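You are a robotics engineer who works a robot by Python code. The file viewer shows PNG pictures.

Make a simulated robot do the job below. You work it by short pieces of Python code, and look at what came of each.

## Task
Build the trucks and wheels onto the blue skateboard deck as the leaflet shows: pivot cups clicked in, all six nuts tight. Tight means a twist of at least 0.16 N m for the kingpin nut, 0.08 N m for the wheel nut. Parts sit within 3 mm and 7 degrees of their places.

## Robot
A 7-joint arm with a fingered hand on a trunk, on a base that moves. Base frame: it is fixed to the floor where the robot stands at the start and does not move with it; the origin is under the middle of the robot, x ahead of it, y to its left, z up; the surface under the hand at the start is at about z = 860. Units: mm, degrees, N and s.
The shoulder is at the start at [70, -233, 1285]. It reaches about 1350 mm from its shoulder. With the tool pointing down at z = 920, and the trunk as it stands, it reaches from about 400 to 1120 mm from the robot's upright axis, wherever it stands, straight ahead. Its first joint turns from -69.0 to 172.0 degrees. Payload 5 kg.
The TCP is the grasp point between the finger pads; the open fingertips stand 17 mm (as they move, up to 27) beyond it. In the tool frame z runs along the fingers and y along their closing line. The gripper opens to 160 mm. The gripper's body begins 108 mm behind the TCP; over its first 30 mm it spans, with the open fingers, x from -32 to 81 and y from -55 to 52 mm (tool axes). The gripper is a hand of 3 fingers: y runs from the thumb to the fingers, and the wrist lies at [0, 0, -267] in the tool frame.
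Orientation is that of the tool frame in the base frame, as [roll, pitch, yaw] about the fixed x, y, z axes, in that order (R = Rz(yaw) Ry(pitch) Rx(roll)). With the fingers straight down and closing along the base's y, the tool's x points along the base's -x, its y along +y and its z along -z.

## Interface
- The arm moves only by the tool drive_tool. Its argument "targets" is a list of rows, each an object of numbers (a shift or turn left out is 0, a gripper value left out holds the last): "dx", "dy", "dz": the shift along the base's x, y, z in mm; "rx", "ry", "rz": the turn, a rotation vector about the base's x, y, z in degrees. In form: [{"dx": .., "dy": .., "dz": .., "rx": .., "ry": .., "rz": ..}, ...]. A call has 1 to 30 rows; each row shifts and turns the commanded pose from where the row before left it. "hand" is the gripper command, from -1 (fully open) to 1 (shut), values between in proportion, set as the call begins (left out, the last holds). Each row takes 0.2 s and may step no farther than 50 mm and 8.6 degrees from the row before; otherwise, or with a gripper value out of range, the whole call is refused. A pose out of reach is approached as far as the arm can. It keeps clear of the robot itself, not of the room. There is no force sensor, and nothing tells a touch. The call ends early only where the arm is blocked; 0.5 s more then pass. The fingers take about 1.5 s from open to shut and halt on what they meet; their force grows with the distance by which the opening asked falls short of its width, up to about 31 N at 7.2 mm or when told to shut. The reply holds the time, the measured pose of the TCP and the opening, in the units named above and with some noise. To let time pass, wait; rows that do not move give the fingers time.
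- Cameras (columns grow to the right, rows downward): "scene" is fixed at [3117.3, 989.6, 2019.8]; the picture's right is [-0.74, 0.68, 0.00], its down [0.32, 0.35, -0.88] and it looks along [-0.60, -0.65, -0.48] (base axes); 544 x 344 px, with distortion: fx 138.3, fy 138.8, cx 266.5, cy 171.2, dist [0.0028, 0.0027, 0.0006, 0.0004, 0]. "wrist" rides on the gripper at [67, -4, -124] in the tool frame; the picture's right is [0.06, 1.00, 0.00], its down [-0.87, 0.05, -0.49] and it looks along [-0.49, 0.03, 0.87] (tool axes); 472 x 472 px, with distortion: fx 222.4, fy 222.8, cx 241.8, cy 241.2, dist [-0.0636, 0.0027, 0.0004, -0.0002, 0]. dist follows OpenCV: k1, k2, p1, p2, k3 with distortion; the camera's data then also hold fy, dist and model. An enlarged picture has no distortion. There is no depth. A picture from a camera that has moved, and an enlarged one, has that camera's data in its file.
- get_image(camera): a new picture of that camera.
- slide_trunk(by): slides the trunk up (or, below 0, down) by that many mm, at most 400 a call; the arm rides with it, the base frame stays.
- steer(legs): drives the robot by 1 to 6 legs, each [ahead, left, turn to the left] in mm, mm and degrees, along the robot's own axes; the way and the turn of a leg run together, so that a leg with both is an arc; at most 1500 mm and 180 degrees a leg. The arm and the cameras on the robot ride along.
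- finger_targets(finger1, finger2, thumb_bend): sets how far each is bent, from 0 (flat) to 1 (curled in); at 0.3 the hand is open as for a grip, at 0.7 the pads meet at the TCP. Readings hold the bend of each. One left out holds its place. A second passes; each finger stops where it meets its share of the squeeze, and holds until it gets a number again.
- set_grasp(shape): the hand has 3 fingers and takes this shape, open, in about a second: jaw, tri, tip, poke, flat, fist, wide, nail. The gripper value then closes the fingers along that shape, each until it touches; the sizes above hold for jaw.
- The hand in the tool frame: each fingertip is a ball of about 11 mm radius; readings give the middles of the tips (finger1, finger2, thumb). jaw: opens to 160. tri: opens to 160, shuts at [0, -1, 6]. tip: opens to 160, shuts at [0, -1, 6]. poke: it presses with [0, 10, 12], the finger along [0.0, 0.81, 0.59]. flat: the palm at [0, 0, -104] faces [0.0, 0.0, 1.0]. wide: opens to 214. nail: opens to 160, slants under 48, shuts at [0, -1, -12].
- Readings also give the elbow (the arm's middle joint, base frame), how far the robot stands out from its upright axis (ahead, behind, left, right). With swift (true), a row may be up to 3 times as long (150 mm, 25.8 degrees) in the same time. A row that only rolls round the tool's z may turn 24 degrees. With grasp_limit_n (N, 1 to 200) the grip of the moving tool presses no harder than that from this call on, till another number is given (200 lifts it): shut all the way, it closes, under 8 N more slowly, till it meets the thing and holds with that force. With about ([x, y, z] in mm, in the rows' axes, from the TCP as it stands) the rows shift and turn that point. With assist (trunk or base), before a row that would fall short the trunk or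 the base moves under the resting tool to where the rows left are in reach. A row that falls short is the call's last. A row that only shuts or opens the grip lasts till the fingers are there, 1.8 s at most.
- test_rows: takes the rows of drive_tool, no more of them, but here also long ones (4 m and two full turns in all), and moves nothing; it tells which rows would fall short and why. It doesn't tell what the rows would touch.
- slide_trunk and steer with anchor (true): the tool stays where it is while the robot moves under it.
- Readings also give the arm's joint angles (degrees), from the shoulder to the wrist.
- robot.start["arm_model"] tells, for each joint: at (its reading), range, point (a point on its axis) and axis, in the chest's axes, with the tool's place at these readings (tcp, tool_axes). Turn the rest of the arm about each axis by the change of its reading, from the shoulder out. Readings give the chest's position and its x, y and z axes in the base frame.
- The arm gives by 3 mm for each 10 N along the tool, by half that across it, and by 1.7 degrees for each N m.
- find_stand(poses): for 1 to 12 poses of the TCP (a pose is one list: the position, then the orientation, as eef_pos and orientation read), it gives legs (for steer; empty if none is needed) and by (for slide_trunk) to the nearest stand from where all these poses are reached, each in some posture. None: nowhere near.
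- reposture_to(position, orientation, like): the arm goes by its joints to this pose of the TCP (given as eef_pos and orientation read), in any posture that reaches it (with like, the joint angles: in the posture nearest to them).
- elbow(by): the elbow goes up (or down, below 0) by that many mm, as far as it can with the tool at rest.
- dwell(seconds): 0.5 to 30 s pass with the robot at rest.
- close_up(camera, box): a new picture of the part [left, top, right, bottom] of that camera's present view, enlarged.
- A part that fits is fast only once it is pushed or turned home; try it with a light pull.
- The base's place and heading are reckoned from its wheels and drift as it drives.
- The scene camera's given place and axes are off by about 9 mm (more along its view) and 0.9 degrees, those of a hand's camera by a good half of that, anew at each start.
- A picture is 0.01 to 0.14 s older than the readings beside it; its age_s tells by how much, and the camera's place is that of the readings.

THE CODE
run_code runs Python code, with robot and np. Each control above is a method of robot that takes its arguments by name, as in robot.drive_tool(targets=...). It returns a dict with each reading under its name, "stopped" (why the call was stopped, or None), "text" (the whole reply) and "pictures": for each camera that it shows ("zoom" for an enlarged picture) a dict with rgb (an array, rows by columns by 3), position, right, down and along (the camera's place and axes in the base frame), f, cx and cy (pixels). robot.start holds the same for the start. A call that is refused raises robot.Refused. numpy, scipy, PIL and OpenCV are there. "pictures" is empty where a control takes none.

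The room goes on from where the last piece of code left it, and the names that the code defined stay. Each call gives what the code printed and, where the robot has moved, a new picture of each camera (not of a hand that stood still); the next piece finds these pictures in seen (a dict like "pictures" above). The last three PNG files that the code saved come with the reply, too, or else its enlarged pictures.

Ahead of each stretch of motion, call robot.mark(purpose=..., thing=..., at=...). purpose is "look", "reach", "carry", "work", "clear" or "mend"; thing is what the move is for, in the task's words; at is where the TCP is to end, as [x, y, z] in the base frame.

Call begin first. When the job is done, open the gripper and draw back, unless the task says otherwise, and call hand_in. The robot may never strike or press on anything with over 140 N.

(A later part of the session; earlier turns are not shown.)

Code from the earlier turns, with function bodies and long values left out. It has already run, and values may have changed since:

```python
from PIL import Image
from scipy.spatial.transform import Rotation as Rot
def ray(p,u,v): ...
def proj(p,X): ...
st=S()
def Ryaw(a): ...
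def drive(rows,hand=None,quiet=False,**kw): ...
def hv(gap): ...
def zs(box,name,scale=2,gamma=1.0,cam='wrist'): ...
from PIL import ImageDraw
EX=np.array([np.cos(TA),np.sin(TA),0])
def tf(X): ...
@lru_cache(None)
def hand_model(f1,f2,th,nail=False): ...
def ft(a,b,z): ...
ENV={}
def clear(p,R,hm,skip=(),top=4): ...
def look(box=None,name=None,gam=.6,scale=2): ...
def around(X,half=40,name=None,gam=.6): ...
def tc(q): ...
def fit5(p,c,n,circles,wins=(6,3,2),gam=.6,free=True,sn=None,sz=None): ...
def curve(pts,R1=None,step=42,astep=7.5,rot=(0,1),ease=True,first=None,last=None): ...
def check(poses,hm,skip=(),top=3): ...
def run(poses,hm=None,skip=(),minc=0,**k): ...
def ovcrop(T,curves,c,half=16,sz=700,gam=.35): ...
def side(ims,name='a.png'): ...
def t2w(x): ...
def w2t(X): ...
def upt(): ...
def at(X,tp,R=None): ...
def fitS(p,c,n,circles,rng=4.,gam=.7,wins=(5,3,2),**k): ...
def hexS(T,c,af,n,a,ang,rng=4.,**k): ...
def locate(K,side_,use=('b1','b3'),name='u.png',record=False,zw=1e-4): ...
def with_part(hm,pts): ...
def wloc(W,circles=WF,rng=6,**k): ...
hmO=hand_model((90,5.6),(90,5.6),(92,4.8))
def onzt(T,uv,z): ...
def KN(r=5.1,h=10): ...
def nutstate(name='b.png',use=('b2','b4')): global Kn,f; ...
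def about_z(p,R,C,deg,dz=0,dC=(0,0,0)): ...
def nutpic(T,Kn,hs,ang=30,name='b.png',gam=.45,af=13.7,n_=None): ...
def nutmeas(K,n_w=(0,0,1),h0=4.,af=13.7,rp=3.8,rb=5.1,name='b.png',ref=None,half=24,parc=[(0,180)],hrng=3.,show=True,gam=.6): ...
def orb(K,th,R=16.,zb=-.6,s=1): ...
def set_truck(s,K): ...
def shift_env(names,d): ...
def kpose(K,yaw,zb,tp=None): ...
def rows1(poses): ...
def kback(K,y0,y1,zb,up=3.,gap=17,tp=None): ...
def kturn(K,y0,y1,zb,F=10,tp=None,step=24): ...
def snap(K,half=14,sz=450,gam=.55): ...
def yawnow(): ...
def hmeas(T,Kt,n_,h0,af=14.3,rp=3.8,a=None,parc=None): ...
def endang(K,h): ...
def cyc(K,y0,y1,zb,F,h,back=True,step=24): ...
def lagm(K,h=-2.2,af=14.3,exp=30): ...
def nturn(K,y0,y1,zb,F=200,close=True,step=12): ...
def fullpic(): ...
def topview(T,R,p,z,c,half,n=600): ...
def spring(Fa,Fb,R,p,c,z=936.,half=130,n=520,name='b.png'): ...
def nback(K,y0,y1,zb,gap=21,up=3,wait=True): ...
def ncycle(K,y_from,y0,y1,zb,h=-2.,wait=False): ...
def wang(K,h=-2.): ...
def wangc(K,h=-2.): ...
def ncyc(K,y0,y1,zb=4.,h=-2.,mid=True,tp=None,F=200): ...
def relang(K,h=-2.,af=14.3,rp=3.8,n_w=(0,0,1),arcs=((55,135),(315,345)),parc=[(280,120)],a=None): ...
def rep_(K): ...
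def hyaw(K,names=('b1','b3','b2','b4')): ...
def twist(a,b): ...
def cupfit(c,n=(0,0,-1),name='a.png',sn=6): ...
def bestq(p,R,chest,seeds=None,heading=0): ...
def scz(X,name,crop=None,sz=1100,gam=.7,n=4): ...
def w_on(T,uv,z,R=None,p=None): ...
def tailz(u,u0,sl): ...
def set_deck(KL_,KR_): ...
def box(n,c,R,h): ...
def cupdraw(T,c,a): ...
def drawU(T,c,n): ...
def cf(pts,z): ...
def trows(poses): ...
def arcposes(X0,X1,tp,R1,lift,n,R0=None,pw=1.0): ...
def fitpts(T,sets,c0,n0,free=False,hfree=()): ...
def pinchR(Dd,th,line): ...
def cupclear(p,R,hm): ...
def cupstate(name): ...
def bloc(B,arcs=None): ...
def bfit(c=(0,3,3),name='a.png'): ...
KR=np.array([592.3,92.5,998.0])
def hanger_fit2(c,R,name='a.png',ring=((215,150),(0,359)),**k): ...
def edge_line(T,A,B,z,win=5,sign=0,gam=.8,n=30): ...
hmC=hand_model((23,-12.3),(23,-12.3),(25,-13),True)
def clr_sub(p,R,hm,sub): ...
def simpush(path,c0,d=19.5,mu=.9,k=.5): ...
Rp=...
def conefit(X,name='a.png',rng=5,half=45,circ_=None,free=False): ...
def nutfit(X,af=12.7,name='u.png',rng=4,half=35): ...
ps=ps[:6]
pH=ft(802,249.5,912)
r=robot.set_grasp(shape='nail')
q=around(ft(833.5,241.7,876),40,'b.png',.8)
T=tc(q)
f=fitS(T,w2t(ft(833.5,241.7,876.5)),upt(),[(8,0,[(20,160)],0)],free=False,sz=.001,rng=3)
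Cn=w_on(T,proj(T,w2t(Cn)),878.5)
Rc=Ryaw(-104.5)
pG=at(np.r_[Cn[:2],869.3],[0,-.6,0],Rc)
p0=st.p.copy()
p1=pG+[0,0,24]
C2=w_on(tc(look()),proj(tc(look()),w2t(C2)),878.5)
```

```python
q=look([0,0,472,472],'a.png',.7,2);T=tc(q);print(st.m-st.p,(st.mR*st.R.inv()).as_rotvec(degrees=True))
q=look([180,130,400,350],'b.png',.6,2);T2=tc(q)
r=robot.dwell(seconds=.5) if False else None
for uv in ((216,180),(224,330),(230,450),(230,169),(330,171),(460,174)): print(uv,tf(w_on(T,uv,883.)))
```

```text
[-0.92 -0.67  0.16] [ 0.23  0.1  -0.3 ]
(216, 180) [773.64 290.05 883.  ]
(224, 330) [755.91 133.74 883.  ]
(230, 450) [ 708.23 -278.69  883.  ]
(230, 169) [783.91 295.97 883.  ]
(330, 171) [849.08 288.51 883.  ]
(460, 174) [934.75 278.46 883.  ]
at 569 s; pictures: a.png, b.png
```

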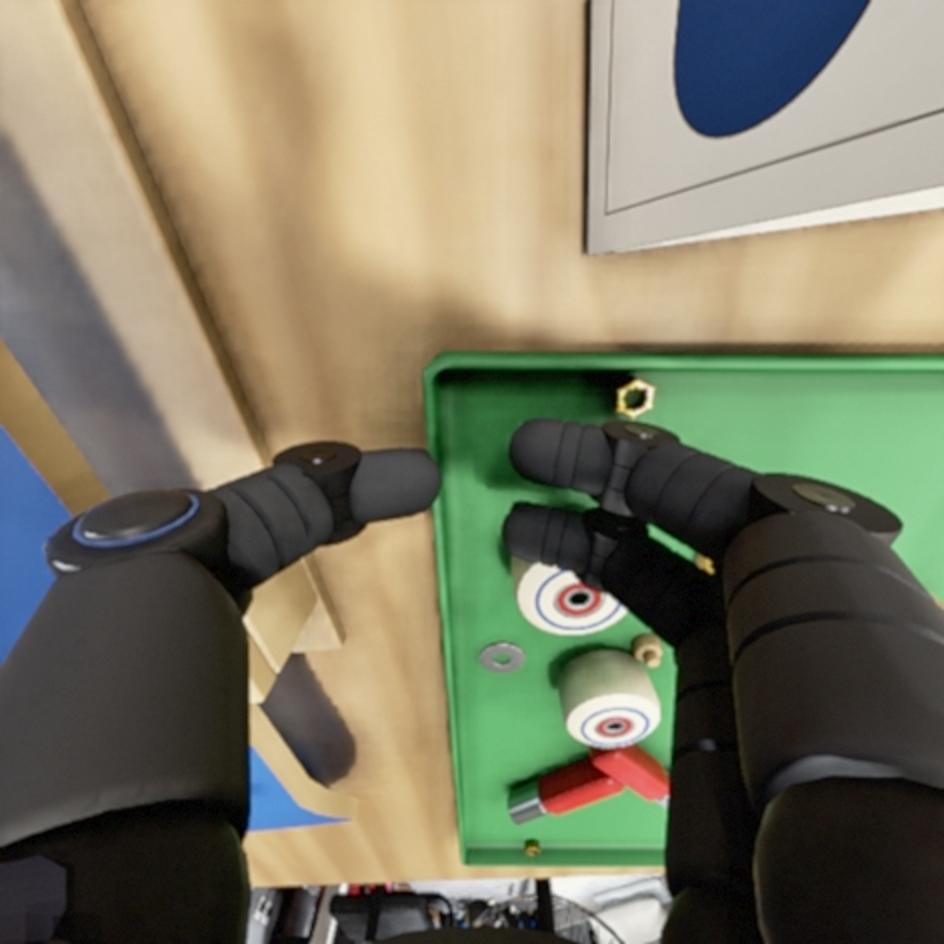

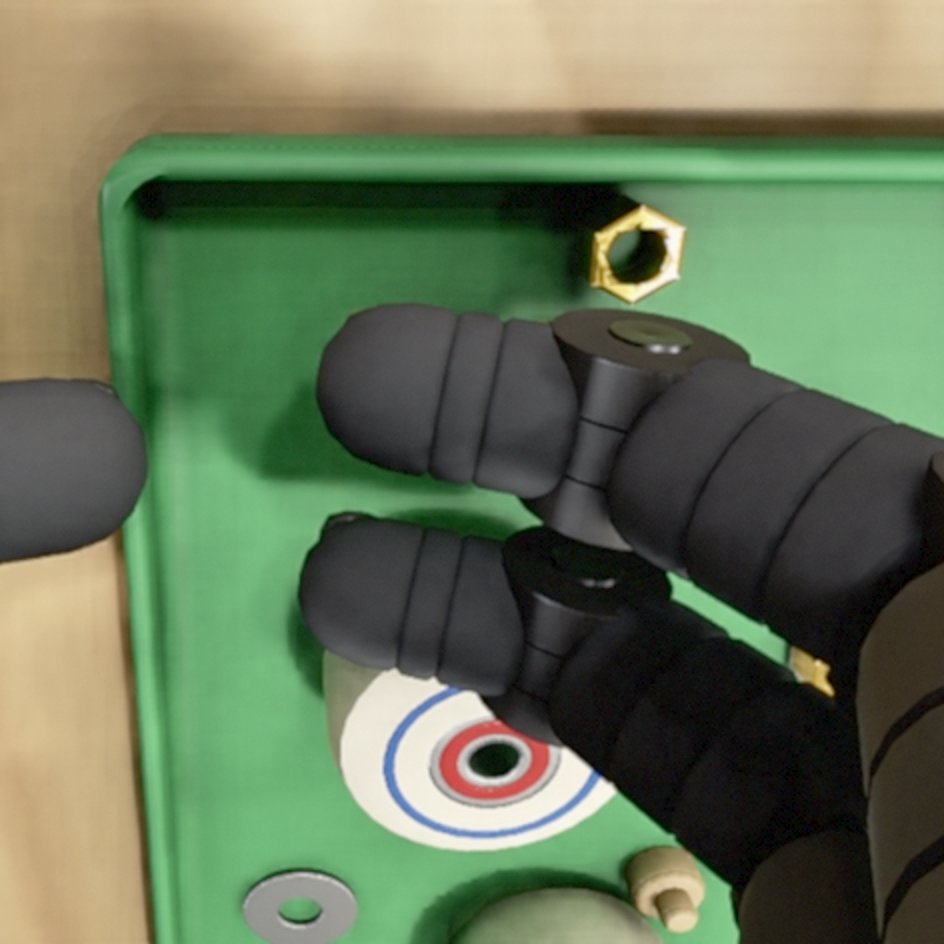

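```python
def rayw(T,uv): o,d=ray(T,*uv);return st.R.apply(o)+st.p,st.R.apply(d)
q=look();T=tc(q)
# washer
W=w_on(T,(501/2,657/2),870.);q=around(W,30);Tz=tc(q)
f=fit5(Tz,w2t(W),upt(),[(12.5,0,None,0),(5.1,0,None,0)],wins=(14,8,4,2),free=True,sn=5);print('washer',tf(t2w(f['c'])),st.R.apply(f['n']),f['res']);ims=[ovcrop(Tz,f['curves'],f['c'],20,450,.7)]
W=w_on(T,(579/2,598/2),905.);q=around(W,45);Tz=tc(q)
f=fit5(Tz,w2t(W),upt(),[(11,0,None,0),(16.2,0,[(20,200)],0)],wins=(14,8,4,2),free=True,sn=5);print('wheelB',tf(t2w(f['c'])),st.R.apply(f['n']),f['res']);ims.append(ovcrop(Tz,f['curves'],f['c'],30,450,.7))
W=w_on(T,(636/2,397/2),880.);q=around(W,25);Tz=tc(q)
best=None
for z in (872,876,880,884,888,892,896):
    W=w_on(T,(636/2,398/2),z)
    for an in (0,20,40):
        try: g=hexS(Tz,w2t(W),12.7,upt(),st.R.inv().apply(EX),an,rng=2,wins=(6,3,2),fixaf=True)
        except Exception: continue
        if best is None or g['sc']>best[0]['sc']: best=(g,z)
print(best[1],best[0]['sc'],tf(t2w(best[0]['c'])));ims.append(ovcrop(Tz,best[0]['curves'],best[0]['c'],14,450,.7))
side(ims)
scz([800,100,880],'u.png')
zs([190,205,250,265],'b.png',2,.45)
```

```text
washer [789.81 222.37 936.33] [ 0.01 -0.22  0.98] 0.4340618237311348
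wheelB [814.32 207.28 905.35] [ 0.05 -0.04  1.  ] 1.4262556328485196
888 14 [834.82 266.2  888.  ]
at 569 s; pictures: a.png, u.png, b.png
```

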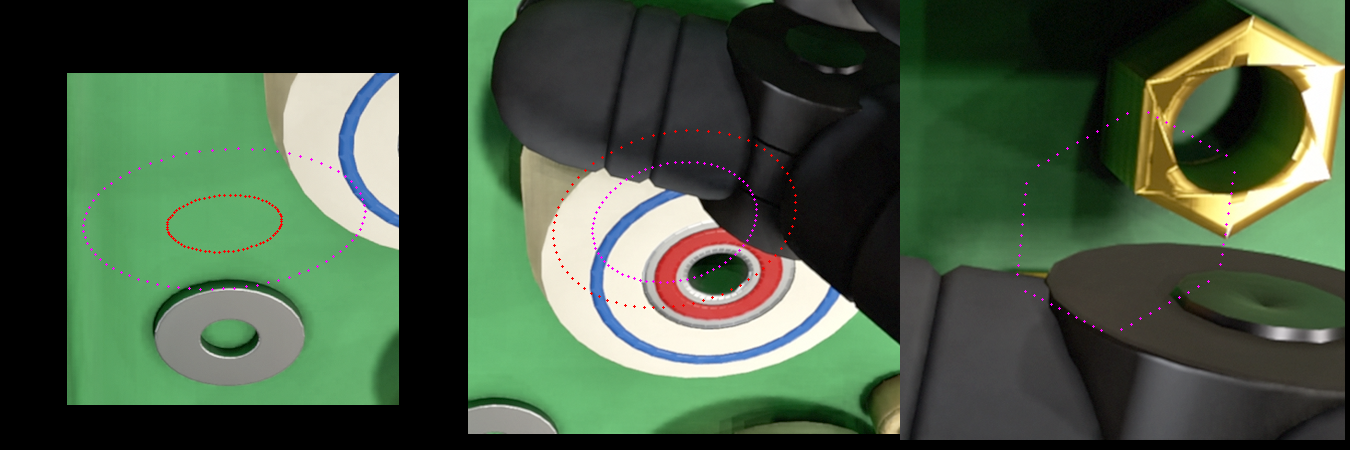

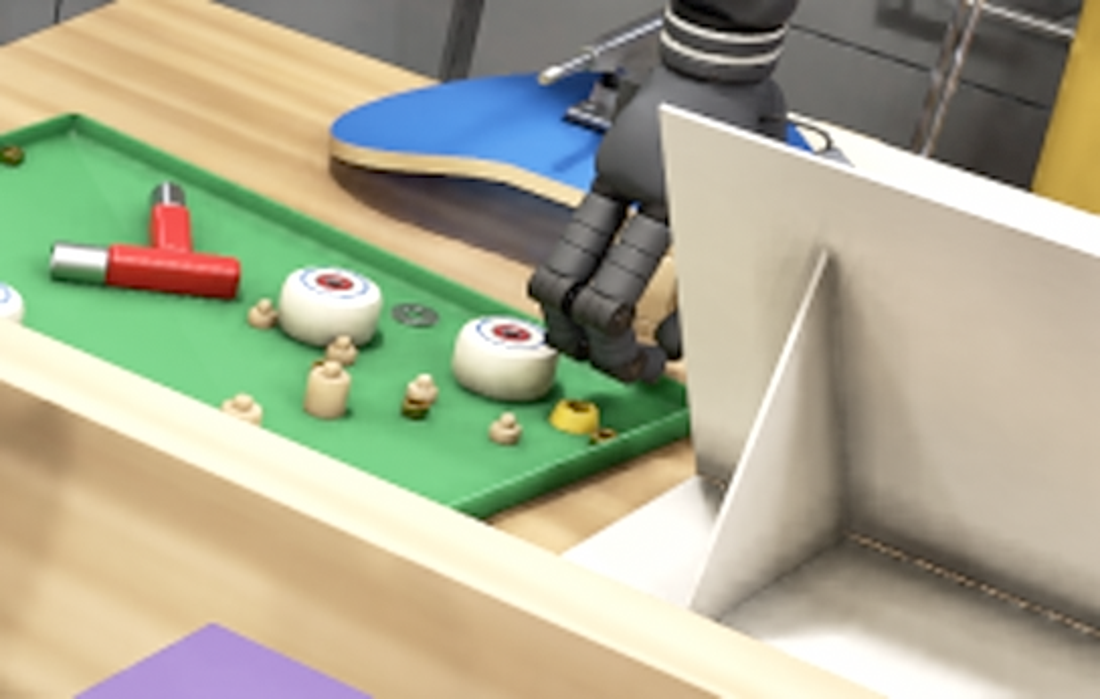

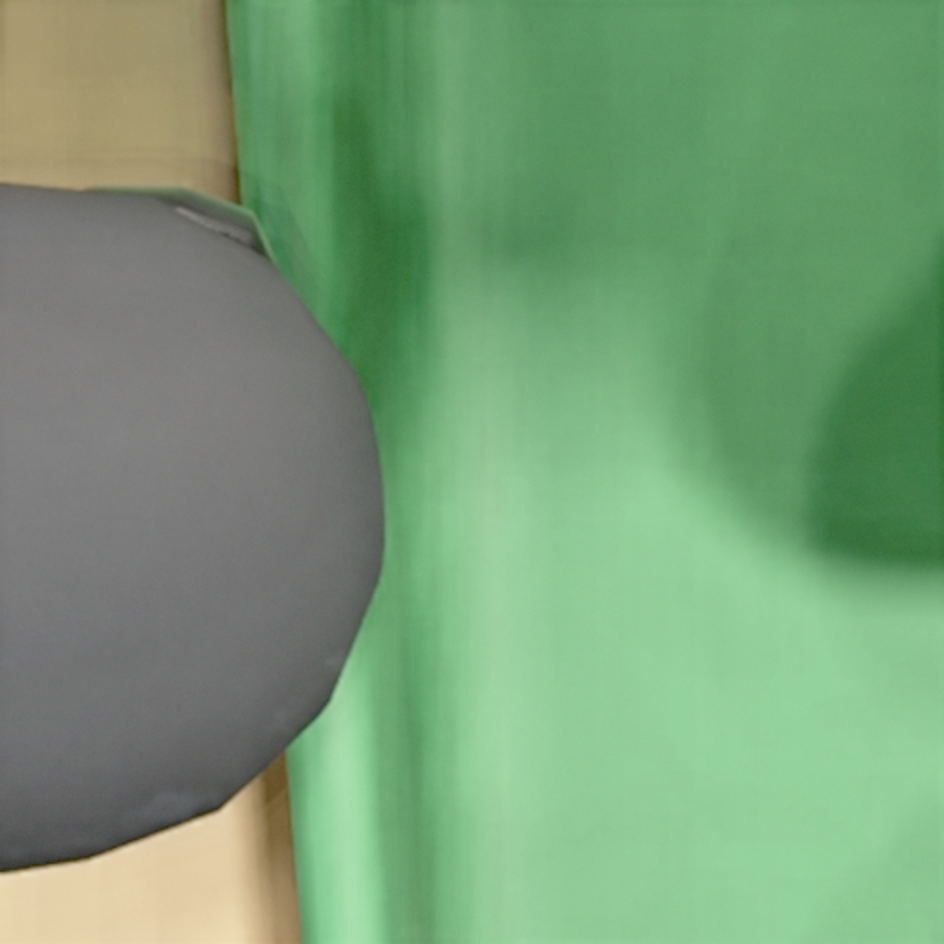

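```python
q=look([0,0,472,472],None,.7,2);T=tc(q)
for uv in ((436,385),(446,600),(466,848),(460,370),(700,371),(930,374)): print(uv,tf(w_on(T,np.array(uv)/2,883.)))
W=w_on(T,(501/2,657/2),870.);q=around(W,30);Tz=tc(q)
f=fit5(Tz,w2t(W),upt(),[(12.5,0,None,0),(5.1,0,None,0)],wins=(14,8,4,2),free=True,sn=5);print('washer',tf(t2w(f['c'])),st.R.apply(f['n']),f['res']);ims=[ovcrop(Tz,f['curves'],f['c'],20,450,.7)]
W=w_on(T,(579/2,598/2),901.);q=around(W,45);Tz=tc(q)
f=fit5(Tz,w2t(W),upt(),[(11,0,[(0,220)],0),(4.3,0,None,0)],wins=(10,6,4,2),free=True,sn=5);print('wheelB',tf(t2w(f['c'])),st.R.apply(f['n']),f['res']);ims.append(ovcrop(Tz,f['curves'],f['c'],30,450,.7))
W=w_on(T,(636/2,397/2),877.);q=around(W,25);Tz=tc(q)
for z in (872,876,880,884,888,892):
    W=w_on(T,(636/2,398/2),z);best=None
    for an in (0,20,40):
        try: g=hexS(Tz,w2t(W),12.7,upt(),st.R.inv().apply(EX),an,rng=2,wins=(6,3,2),fixaf=True)
        except Exception: continue
        if best is None or g['sc']>best['sc']: best=g
    print(z,best['sc'],tf(t2w(best['c'])),best['ang'])
    if z==876: ims.append(ovcrop(Tz,best['curves'],best['c'],14,450,.7))
side(ims)
```

```text
(436, 385) [773.63 281.71 883.  ]
(446, 600) [761.63 178.98 883.  ]
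(466, 848) [ 733.11 -131.47  883.  ]
(460, 370) [782.58 285.93 883.  ]
(700, 371) [863.9  277.83 883.  ]
(930, 374) [942.21 269.35 883.  ]
washer [785.39 128.36 880.65] [-0.    0.01  1.  ] 1.0597100164914053
wheelB [821.58 192.17 900.46] [-0.    0.02  1.  ] 0.27376268687540817
872 33 [847.06 266.43 872.  ] 59.082008947619286
876 39 [845.71 267.88 876.  ] 59.00807482739708
880 54 [844.37 269.06 880.  ] 58.87375124191896
884 55 [842.81 270.31 884.  ] 58.87187440731722
888 33 [840.99 270.97 888.  ] 58.87407958998923
892 28 [838.74 272.93 892.  ] 58.75681313749414
at 569 s; pictures: a.png
```

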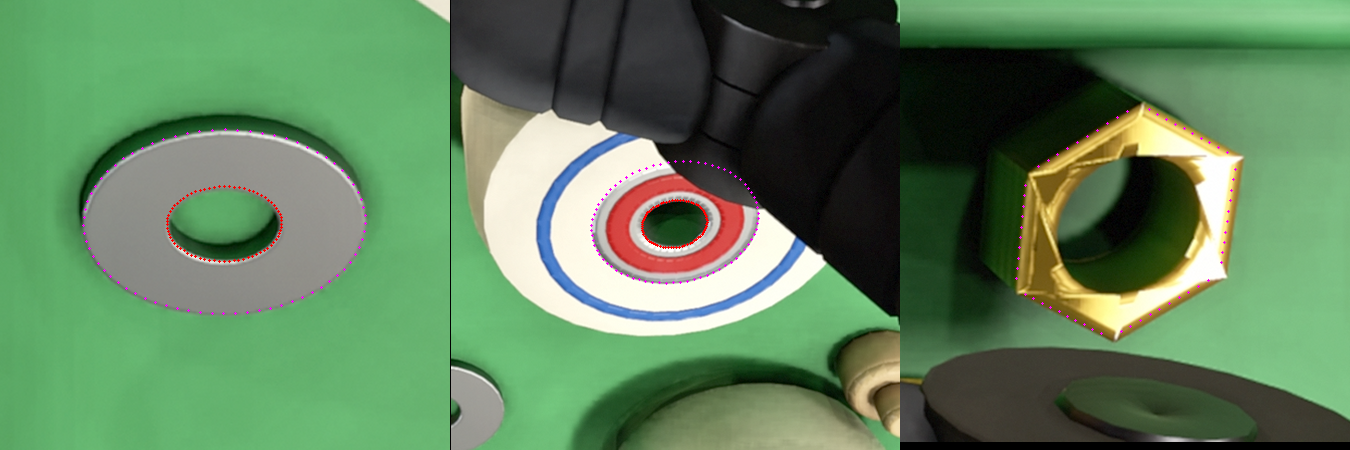

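```python
robot.mark(purpose='mend',thing='parts tray',at=[float(x) for x in st.p+[0,0,-12]])
p0=st.p.copy()
run([(p0+[0,0,-z],st.R) for z in(3,6,9,12)])
print(st.last['fingertips'])
q=look([0,0,472,472],'a.png',.7,2);T=tc(q)
zs([190,205,250,265],'b.png',2,.45)
```

```text
t 570.2 cmd [805.69 181.48 881.3 ] meas-cmd [-0.52 -0.46  1.24] rot [ 0.21 -0.11 -0.17] gap 25.5 q [90, 22, -112, 88, -68, 1, 171] 
[[15.3, 23.6, -10.7], [-14.9, 23.6, -11.2], [-0.5, -24.9, -12.9]]
at 570 s; pictures: scene, wrist, a.png, b.png
```

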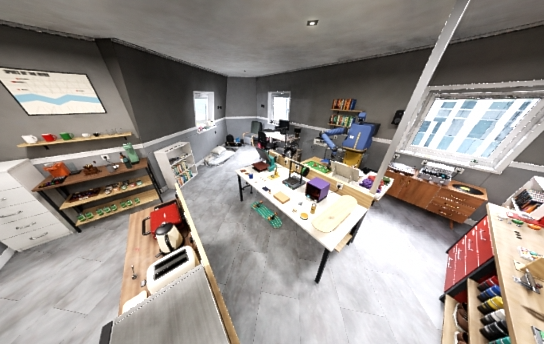

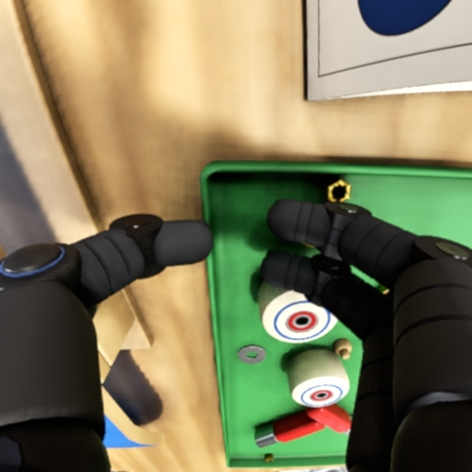

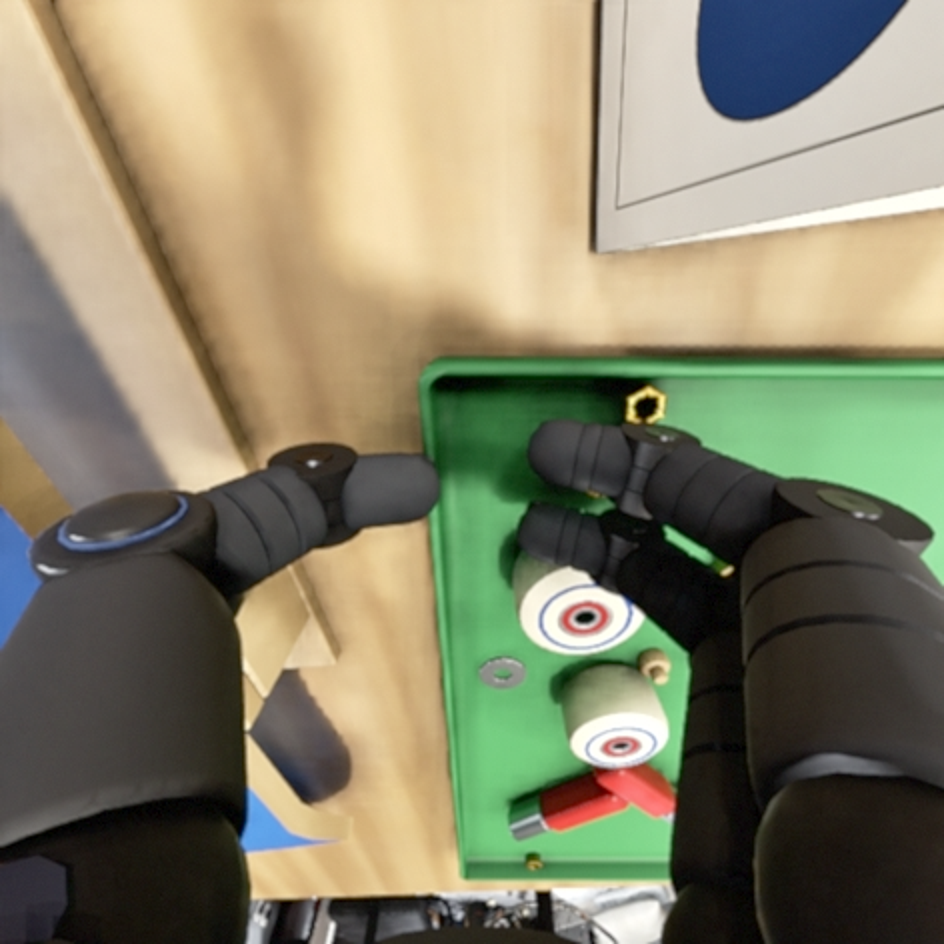

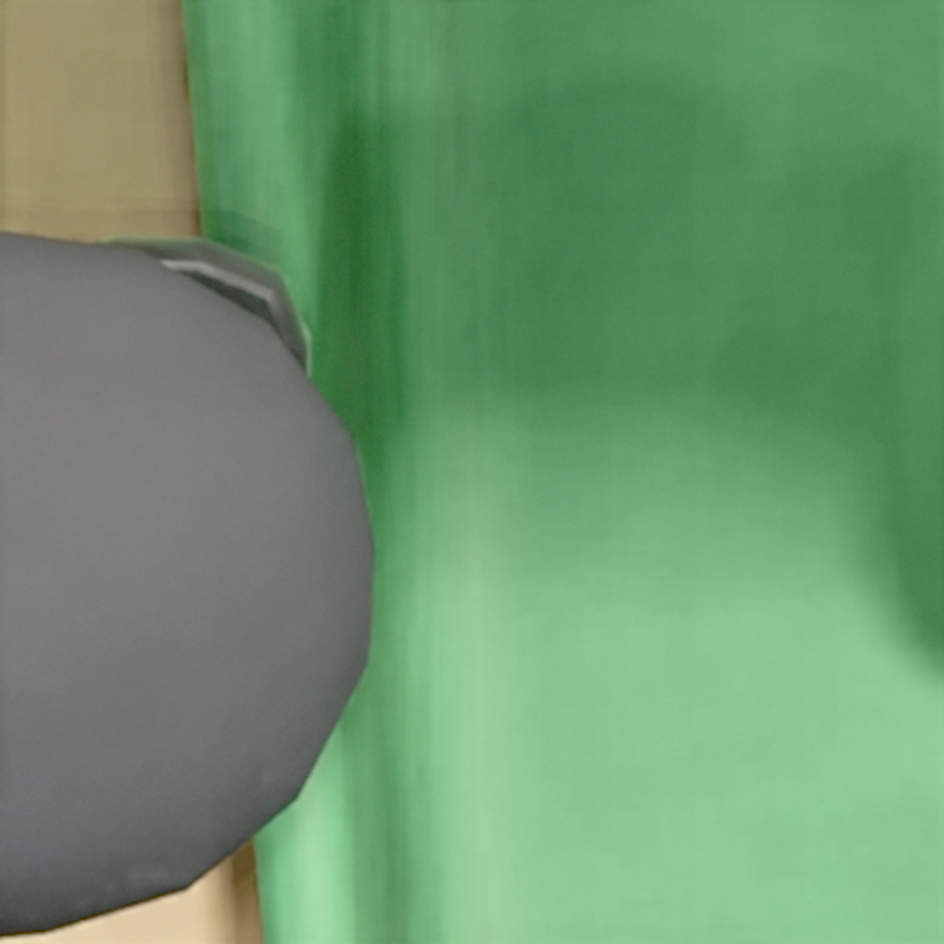

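```python
p0=st.p.copy();Rc=Ryaw(-104)
robot.mark(purpose='reach',thing='yellow cone bushing',at=[float(x) for x in ft(832,244,869.3)])
run([(p0+ft(-3,1,5),st.R),(p0+ft(-3,1,16),st.R),(p0+ft(4,0,28),st.R),(p0+ft(24,-3,33),Rc),(ft(828,246,912),Rc)])
q=look([0,0,472,472],'a.png',.7,2);T=tc(q)
```

```text
t 571.7 cmd [846.29 172.9  912.  ] meas-cmd [-0.04 -1.87 -0.44] rot [ 0.2  -0.06 -0.31] gap 25.7 q [91, 21, -111, 82, -69, 4, 166]
at 572 s; pictures: scene, wrist, a.png
```

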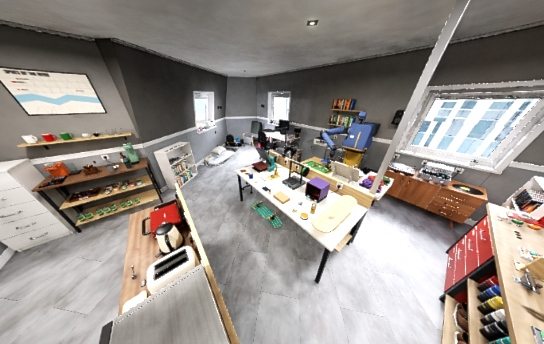

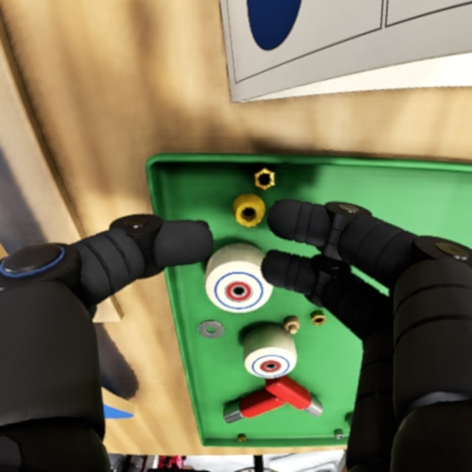

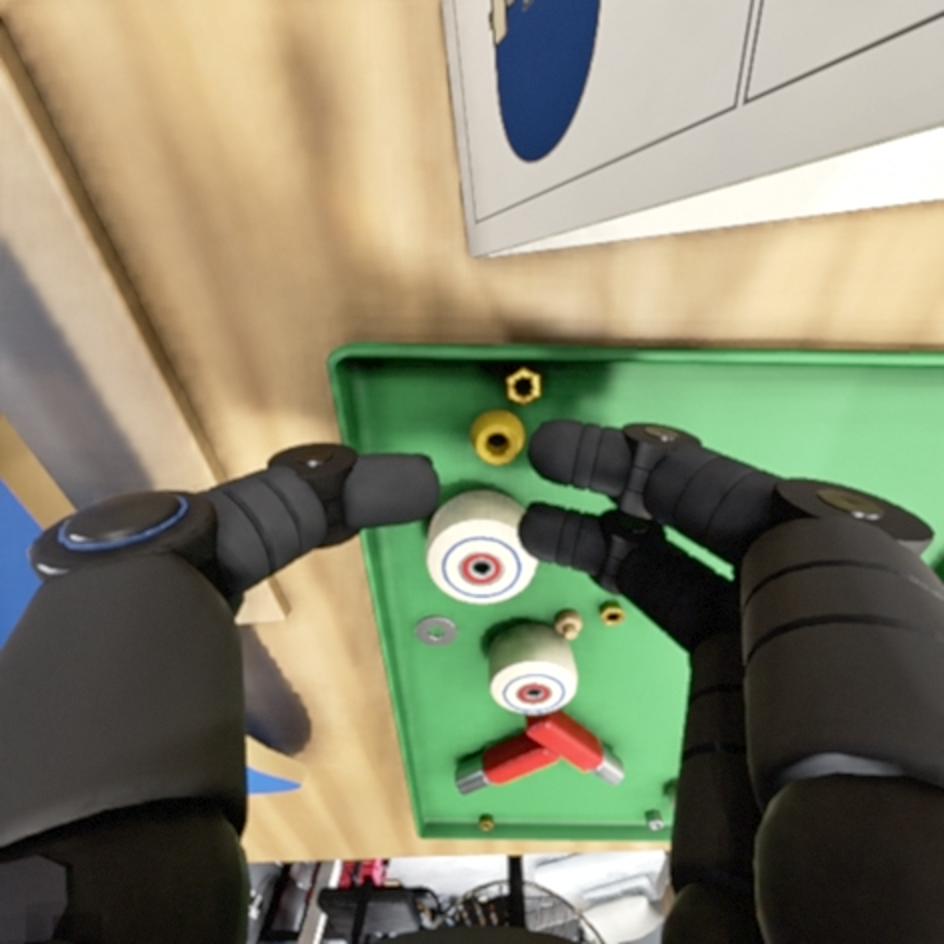

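```python
old={'wnutB':ft(795.5,276.1,0),'wheelB':ft(781.1,200.5,0),'cone':ft(786.2,251.1,0)}
T0=T
Cn=conefit(w_on(T0,(497/2,441/2),878.5),'b.png',half=30);Tq=tc(look());Cn=w_on(Tq,proj(Tq,w2t(Cn)),878.5)
wB,_=nutfit(w_on(T0,(523/2,386/2),876.),name=None)
def wheelfit(X,z=901.,name=None,half=45,rng=3):
    q=around(X,half);T=tc(q);f=fitS(T,w2t(X),upt(),[(4.5,0,None,0)],free=False,rng=rng,sz=.001);W=w_on(T,proj(T,f['c']),z);print('wheel',W,tf(W),round(f['res'],2))
    if name: side([ovcrop(T,f['curves'],f['c'],30,600,.8)],name)
    return W
WB=wheelfit(w_on(T0,(481/2,568/2),901.));WA=wheelfit(w_on(T0,(535/2,692/2),901.))
ims=[];WD=wloc(w_on(T0,(436/2,630/2),870.))
new=np.array([wB[:2],WB[:2],Cn[:2],WA[:2],WD[:2]]);o=np.array([old['wnutB'][:2],old['wheelB'][:2],old['cone'][:2],[818,33.],[760.2,54.3]])
def rigid(o,new):
    a=o-o.mean(0);b=new-new.mean(0);th=np.arctan2((a[:,0]*b[:,1]-a[:,1]*b[:,0]).sum(),(a*b).sum());Q=np.array([[np.cos(th),-np.sin(th)],[np.sin(th),np.cos(th)]]);t=new.mean(0)-Q@o.mean(0);return th,Q,t
th,Q,t=rigid(o,new);print(np.degrees(th),np.round(o@Q.T+t-new,1))
c=np.array([881.4,-16.9]);print('centre moved',Q@c+t-c)
for uv in ((345,365),(400,660),(423,820),(365,361),(700,363),(930,366)): print(uv,tf(w_on(T0,np.array(uv)/2,883.)))
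```

```text
cone [852.21 170.15 880.57] [834.14 243.78 880.57] 0.55
nut [866.86 192.04 876.  ] [846.82 266.86 876.  ] ang 58.9 42
wheel [836.14 119.82 901.  ] [822.52 192.24 901.  ] 0.76
wheel [849.32  19.75 901.  ] [844.36  93.7  901.  ] 1.0
washer [792.72  46.22 871.74] tool [-135.87  -21.33   40.26] 0.54
-6.236267063781774 [[-0.9 -0.5]
 [ 1.   0.3]
 [-0.2 -0.5]
 [-0.7 -0.1]
 [ 0.8  0.9]]
centre moved [ 24.85 -19.96]
(345, 365) [777.53 283.1  883.  ]
(400, 660) [762.59 104.97 883.  ]
(423, 820) [ 736.31 -130.7   883.  ]
(365, 361) [785.65 283.89 883.  ]
(700, 363) [914.64 271.96 883.  ]
(930, 366) [1003.68  263.11  883.  ]
at 572 s; pictures: b.png
```

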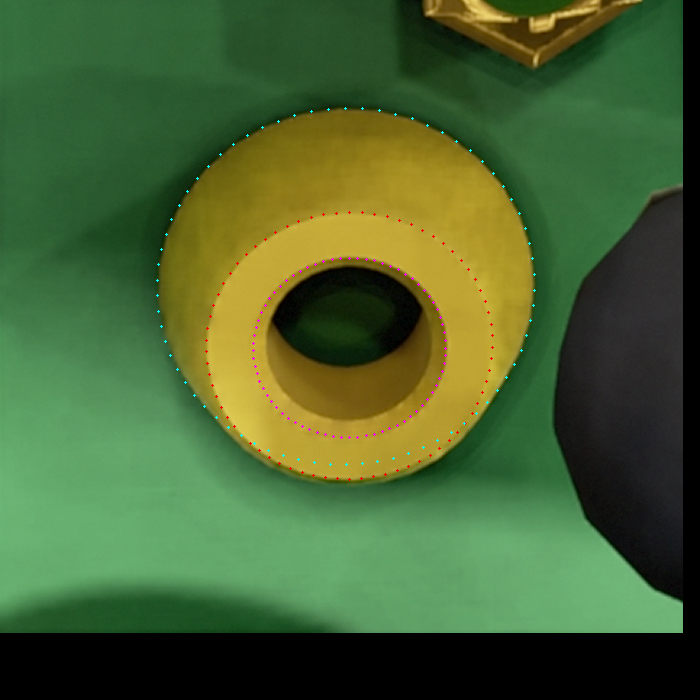

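```python
TRAY=['floor','wallL','wallR','wallN','wallF','peg1','peg2','peg3','peg4','peg4s','post1','post2','wheelA','wheelB','wheelC','wheelD','coneB','knutA','wnutA','wnutB','wnutC','wnutD','toolstem','toolbar']
ENV0=dict(ENV)
def move_env(names,Q,t):
    Q3=np.eye(3);Q3[:2,:2]=Q;t3=np.r_[t,0]
    for n in names:
        if n not in ENV: continue
        o=list(ENV[n])
        if o[0]=='cyl': o[1]=Q@np.array(o[1],float)+t
        elif o[0] in('cap','acyl'): o[1]=Q3@o[1]+t3;o[2]=Q3@o[2]+t3
        else: o[1]=Q3@o[1]+t3;o[2]=Q3@o[2]
        ENV[n]=tuple(o)
th,Q,t=rigid(o,new);th=np.radians(-5.9);Q=np.array([[np.cos(th),-np.sin(th)],[np.sin(th),np.cos(th)]]);t=new[:3].mean(0)-Q@o[:3].mean(0)
move_env(TRAY,Q,t)
for n,W in(('wheelB',WB),('wheelA',WA),('wnutB',wB),('coneB',Cn)): ENV[n]=(ENV[n][0],W[:2].copy())+ENV[n][2:]
for y in range(-114,-100,2):
    R=Ryaw(y);print(y,clear(at(np.r_[Cn[:2],869.5],[0,-.6,0],R),R,hmC,['coneB','floor','bench'],4))
q=look([0,0,472,472]);T=tc(q);im=Image.fromarray(q['rgb']).resize((944,944));d=ImageDraw.Draw(im)
for n in TRAY:
    o_=ENV[n]
    if o_[0]=='cyl': uv=proj(T,w2t(np.r_[o_[1],o_[4]]))*2;d.ellipse([uv[0]-3,uv[1]-3,uv[0]+3,uv[1]+3],fill=(255,0,255))
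im.save('a.png')
```

```text
-114 [(1.4, 'peg4s', 'f12'), (1.9, 'peg4', 'f12'), (2.9, 'wheelB', 'f22'), (5.3, 'wnutB', 'f12')]
-112 [(2.6, 'peg4s', 'f12'), (2.7, 'peg4', 'f12'), (3.9, 'wheelB', 'f22'), (4.4, 'wnutB', 'f12')]
-110 [(2.6, 'peg4s', 'f22'), (2.7, 'peg4', 'f22'), (3.6, 'wnutB', 'f12'), (4.9, 'wheelB', 'f22')]
-108 [(1.4, 'peg4s', 'f22'), (1.9, 'peg4', 'f22'), (2.8, 'wnutB', 'f12'), (5.3, 'wallN', 'th1')]
-106 [(0.3, 'peg4s', 'f22'), (1.1, 'peg4', 'f22'), (2.0, 'wnutB', 'f12'), (5.1, 'wallN', 'th1')]
-104 [(-0.6, 'peg4s', 'f22'), (0.5, 'peg4', 'f22'), (1.1, 'wnutB', 'f12'), (5.0, 'wallN', 'th1')]
-102 [(-1.5, 'peg4s', 'f22'), (-0.0, 'peg4', 'f22'), (0.3, 'wnutB', 'f12'), (4.9, 'wallN', 'th1')]
at 572 s; pictures: a.png
```

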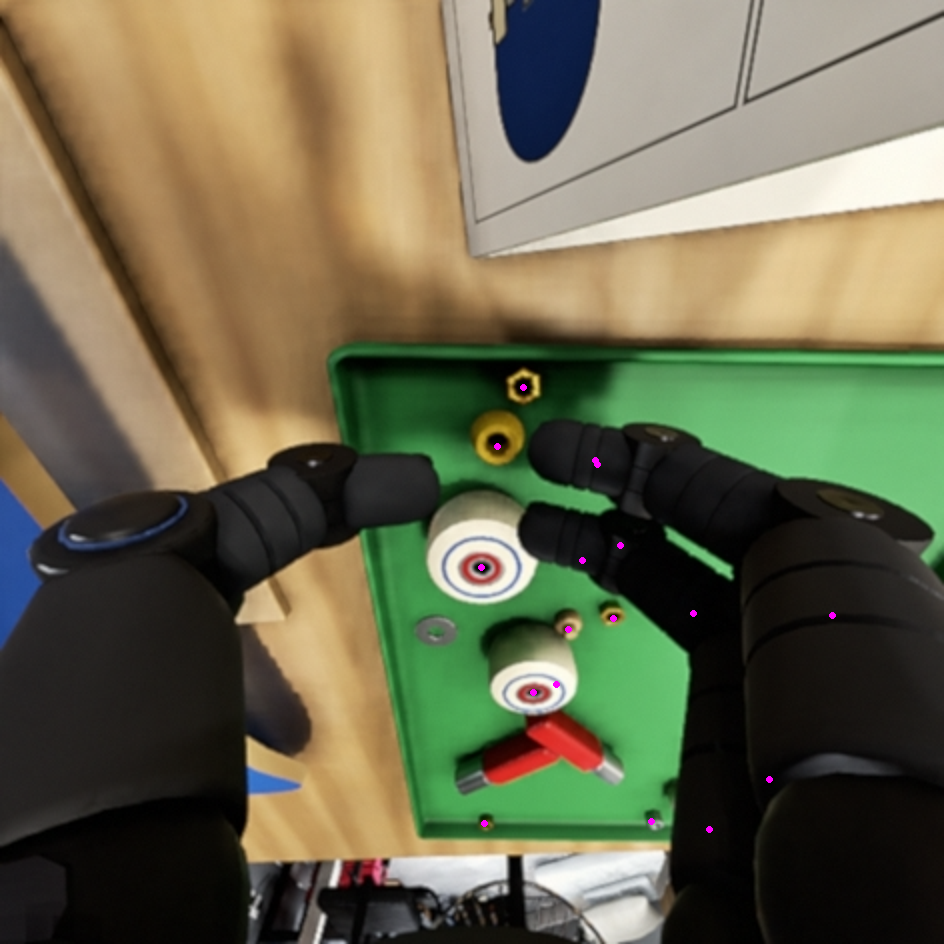

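```python
Rc=Ryaw(-109);pG=at(np.r_[Cn[:2],869.3],[0,-.6,0],Rc)
robot.mark(purpose='reach',thing='yellow cone bushing',at=[float(x) for x in pG])
run([(pG+[-1,.5,33],Rc),(pG+[0,0,20],Rc),(pG+[0,0,9],Rc),(pG+[0,0,3],Rc),(pG,Rc)],hmC,['coneB','floor','bench'],minc=1.5)
drive([dict(dz=0)],hand=1,grasp_limit_n=5,quiet=True);print(st.last['fingertips'])
robot.mark(purpose='carry',thing='yellow cone bushing',at=[float(x) for x in KR+[0,0,-10]])
run([(pG+[0,0,z],Rc) for z in(6,14,24,38)])
print(st.last['fingertips'])
q=around(t2w([0,-.6,-6]),45,'a.png',.7)
```

```text
clear [(1.8, 'peg4s', 'f22', 4), (2.1, 'peg4', 'f22', 4), (3.1, 'wnutB', 'f12', 4)] 5
t 573.0 cmd [852.7  169.11 869.3 ] meas-cmd [-0.47  0.2   0.19] rot [ 0.13 -0.22 -0.47] gap 25.7 q [88, 20, -111, 79, -68, 1, 169] 
[[14.1, 13.8, -12.0], [-14.8, 14.3, -12.3], [-0.5, -17.6, -13.4]]
t 575.7 cmd [852.7  169.11 907.3 ] meas-cmd [-1.43 -3.11  1.05] rot [ 0.25 -0.22 -0.54] gap 7.2 q [90, 22, -109, 81, -71, 2, 170] 
[[14.3, 11.9, -11.0], [-14.8, 14.3, -12.3], [-0.1, -16.7, -13.4]]
at 576 s; pictures: scene, wrist, a.png
```

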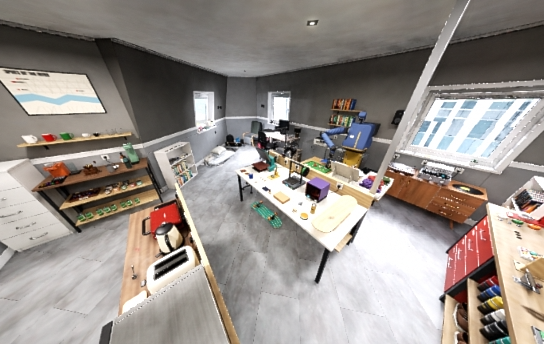

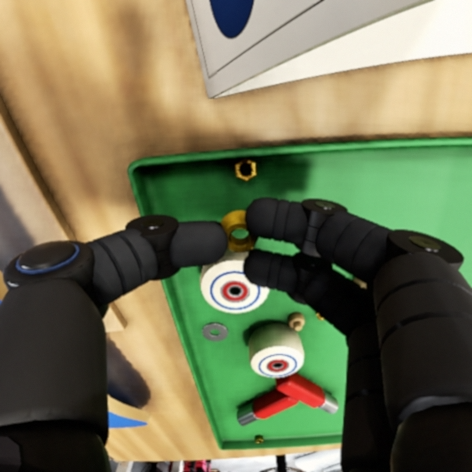

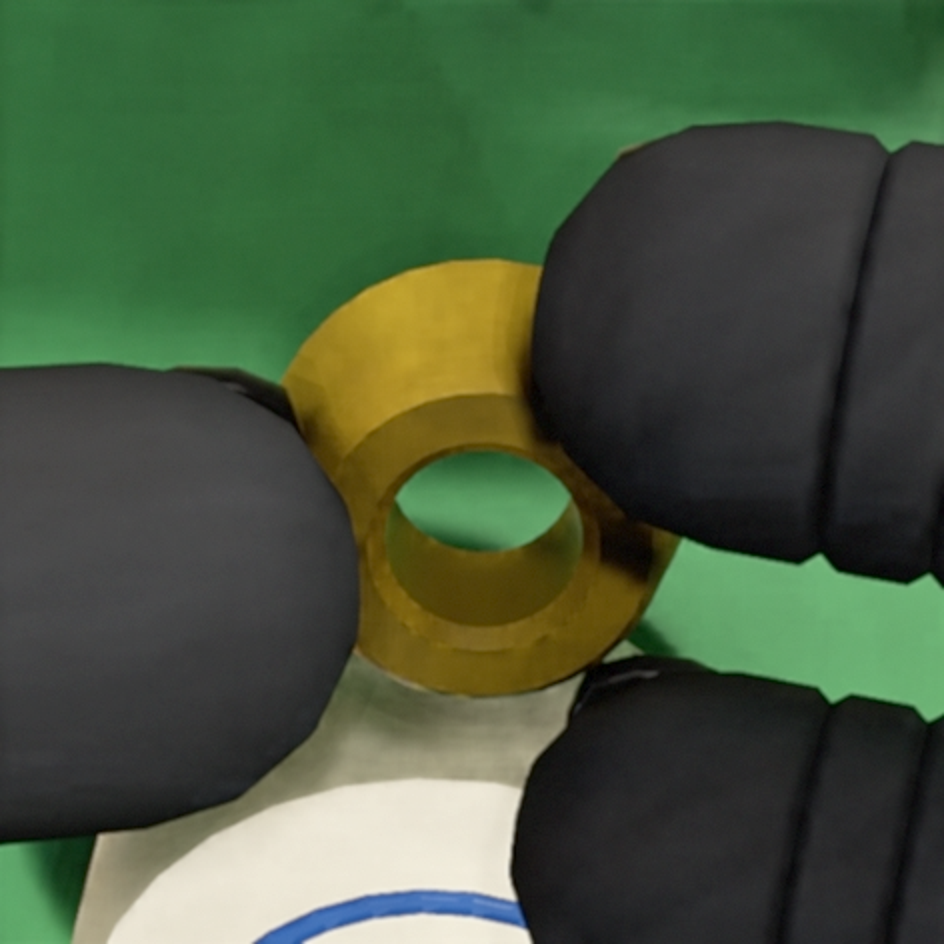

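```python
del ENV['coneB']
def cfit(c,name='a.png'):
    q=around(t2w(c),40);T=tc(q)
    f=fitS(T,np.array(c,float),[0,0,-1],[(6.05,0,[(60,290)],0),(9.0,0,[(215,285),(60,125)],0),(12.5,-9.8,[(225,280)],0)],rng=3,gam=.6,wins=(5,3,2),sn=5)
    print('cone in tool',f['c'],f['n'],round(f['res'],2));side([ovcrop(T,f['curves'],f['c'],18,700,.6)],name);return f
f=cfit([1,1,-9]);cC,nC=f['c'],f['n']
Rk=Ryaw(-80)
pH=at(KR+[0,0,15],cC,Rk)
ps=curve([st.p+[-40,-10,70],[700,115,1030],pH+[18,3,14],pH],Rk,rot=(0.1,.85),last=7)
hmCc=with_part(hand_model((13,-12.3),(13,-12.3),(18,-13),True),[(0,0,-2,12.5)])
print(check(ps,hmCc,['kingR']))
```

```text
cone in tool [ 1.27  0.32 -9.08] [ 0.01 -0.01 -1.  ] 0.37
[(9.6, 'hbodyR', 'f22', 10), (11.6, 'hmidR', 'f22', 10), (14.9, 'wheelB', 'f22', 0)]
at 576 s; pictures: a.png
```

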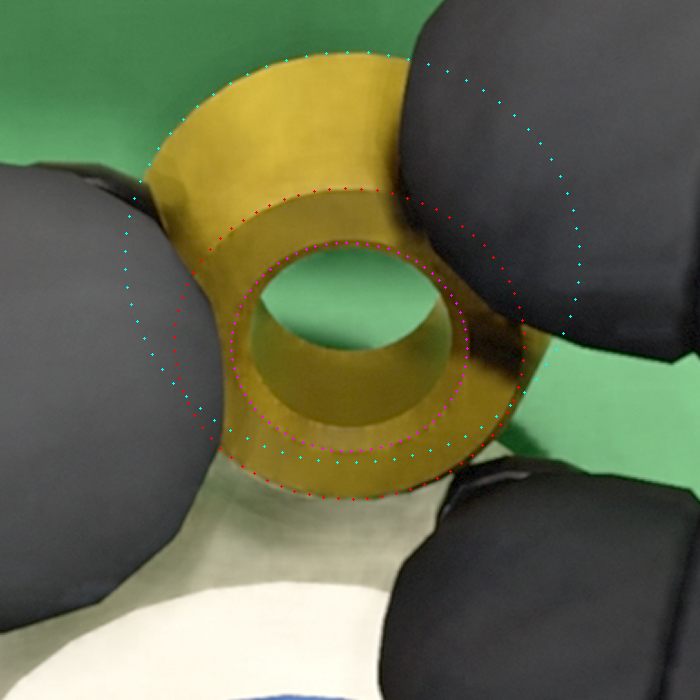

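```python
pH=at(KR+[0,0,17],cC,Rk)
ps=curve([st.p+[-40,-10,70],[700,115,1030],pH+[18,3,14],pH],Rk,rot=(0.1,.85),last=7)
run(ps,hmCc,['kingR'],minc=6);print(st.last['fingertips'])
f=cfit(cC,'b.png');cC,nC=f['c'],f['n']
K_=locate(KR,'R',('b1','b3'),'u.png')
q=around(KR,35,'a.png',.6);T=tc(q);print(proj(T,w2t(KR))*2)
```

```text
clear [(11.1, 'hbodyR', 'f22', 10), (13.1, 'hmidR', 'f22', 10), (14.9, 'wheelB', 'f22', 0)] 11
t 578.4 cmd [ 592.2    91.2  1005.92] meas-cmd [-0.64 -1.99  0.64] rot [ 0.29  0.   -0.28] gap 0.0 q [105, 38, -116, 126, -70, -1, 166] 
[[15.0, 5.2, -12.9], [-14.3, 4.6, -11.5], [-0.4, -7.7, -14.3]]
cone in tool [  3.18  -0.61 -11.03] [-0.15 -0.17 -0.98] 0.85
b1 50 24.5 ; b3 35 25.0 ; kingpin top [590.87  93.91 996.21] [0.22, 0.22]
[461.42 516.48]
at 578 s; pictures: scene, wrist, b.png, u.png, a.png
```

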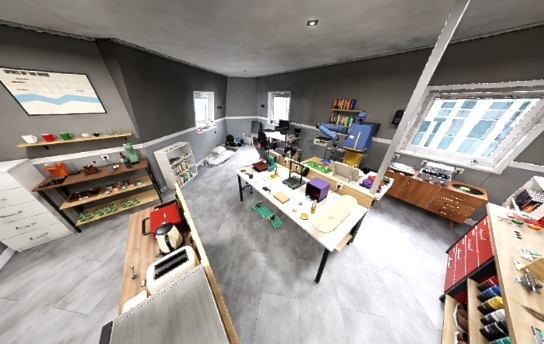

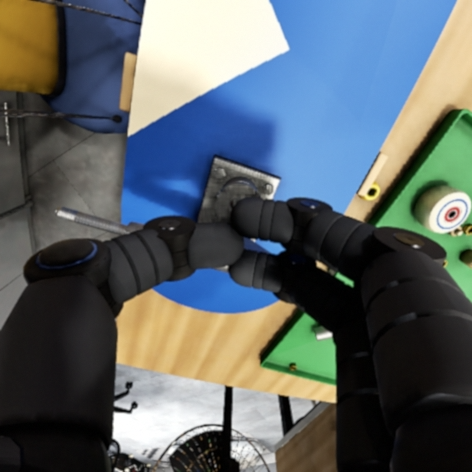

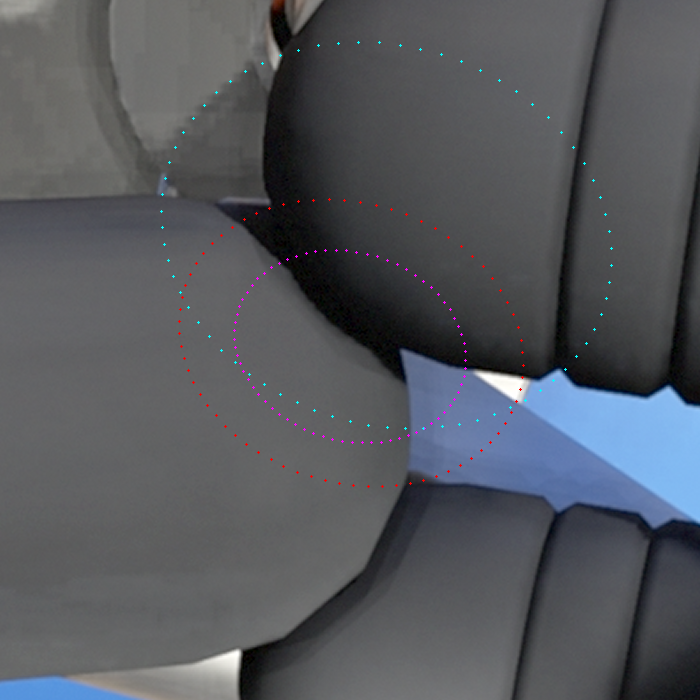

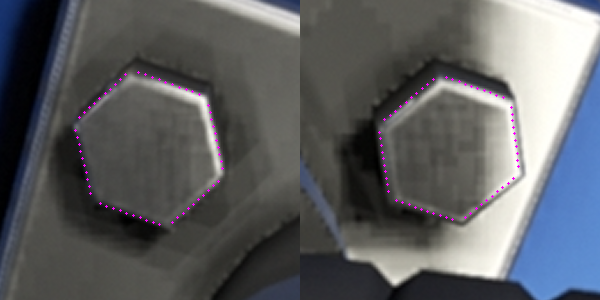

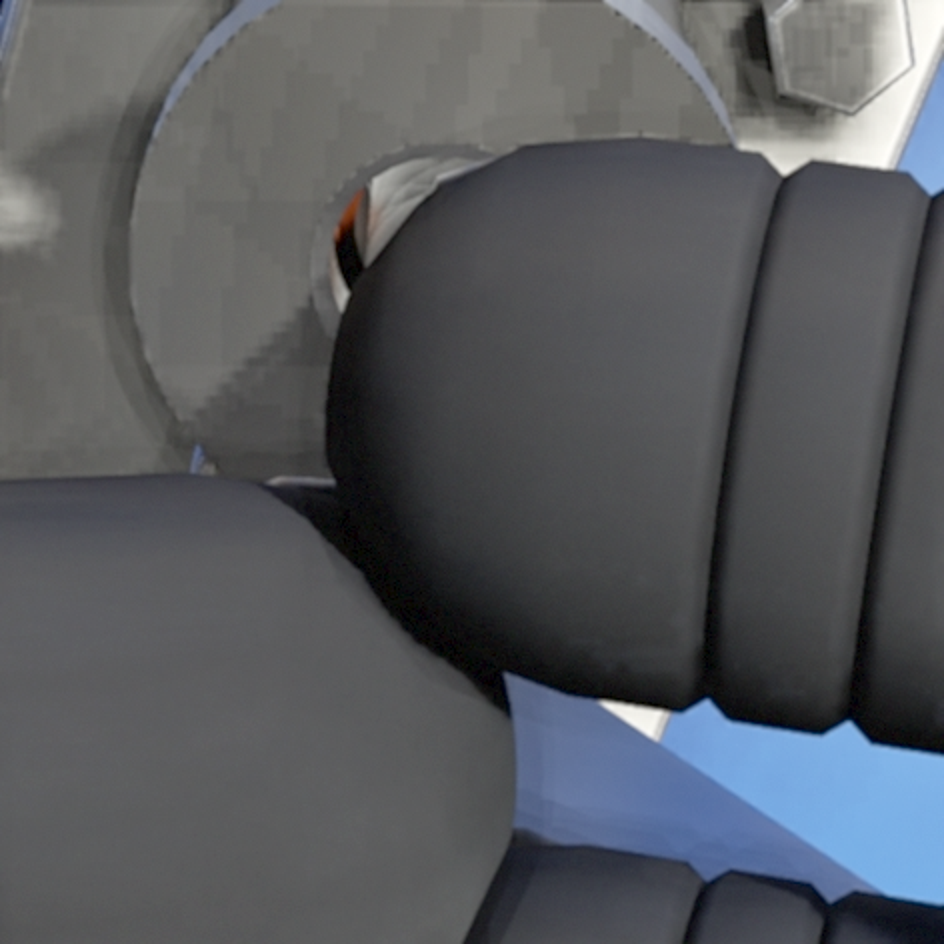

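```python
q=look([345,160,405,220],'a.png',.6,2);T=tc(q)
q2=look([280,90,470,280],'b.png',.6,2)
scz([735,150,870],'u.png')
```

```text
at 578 s; pictures: a.png, b.png, u.png
```

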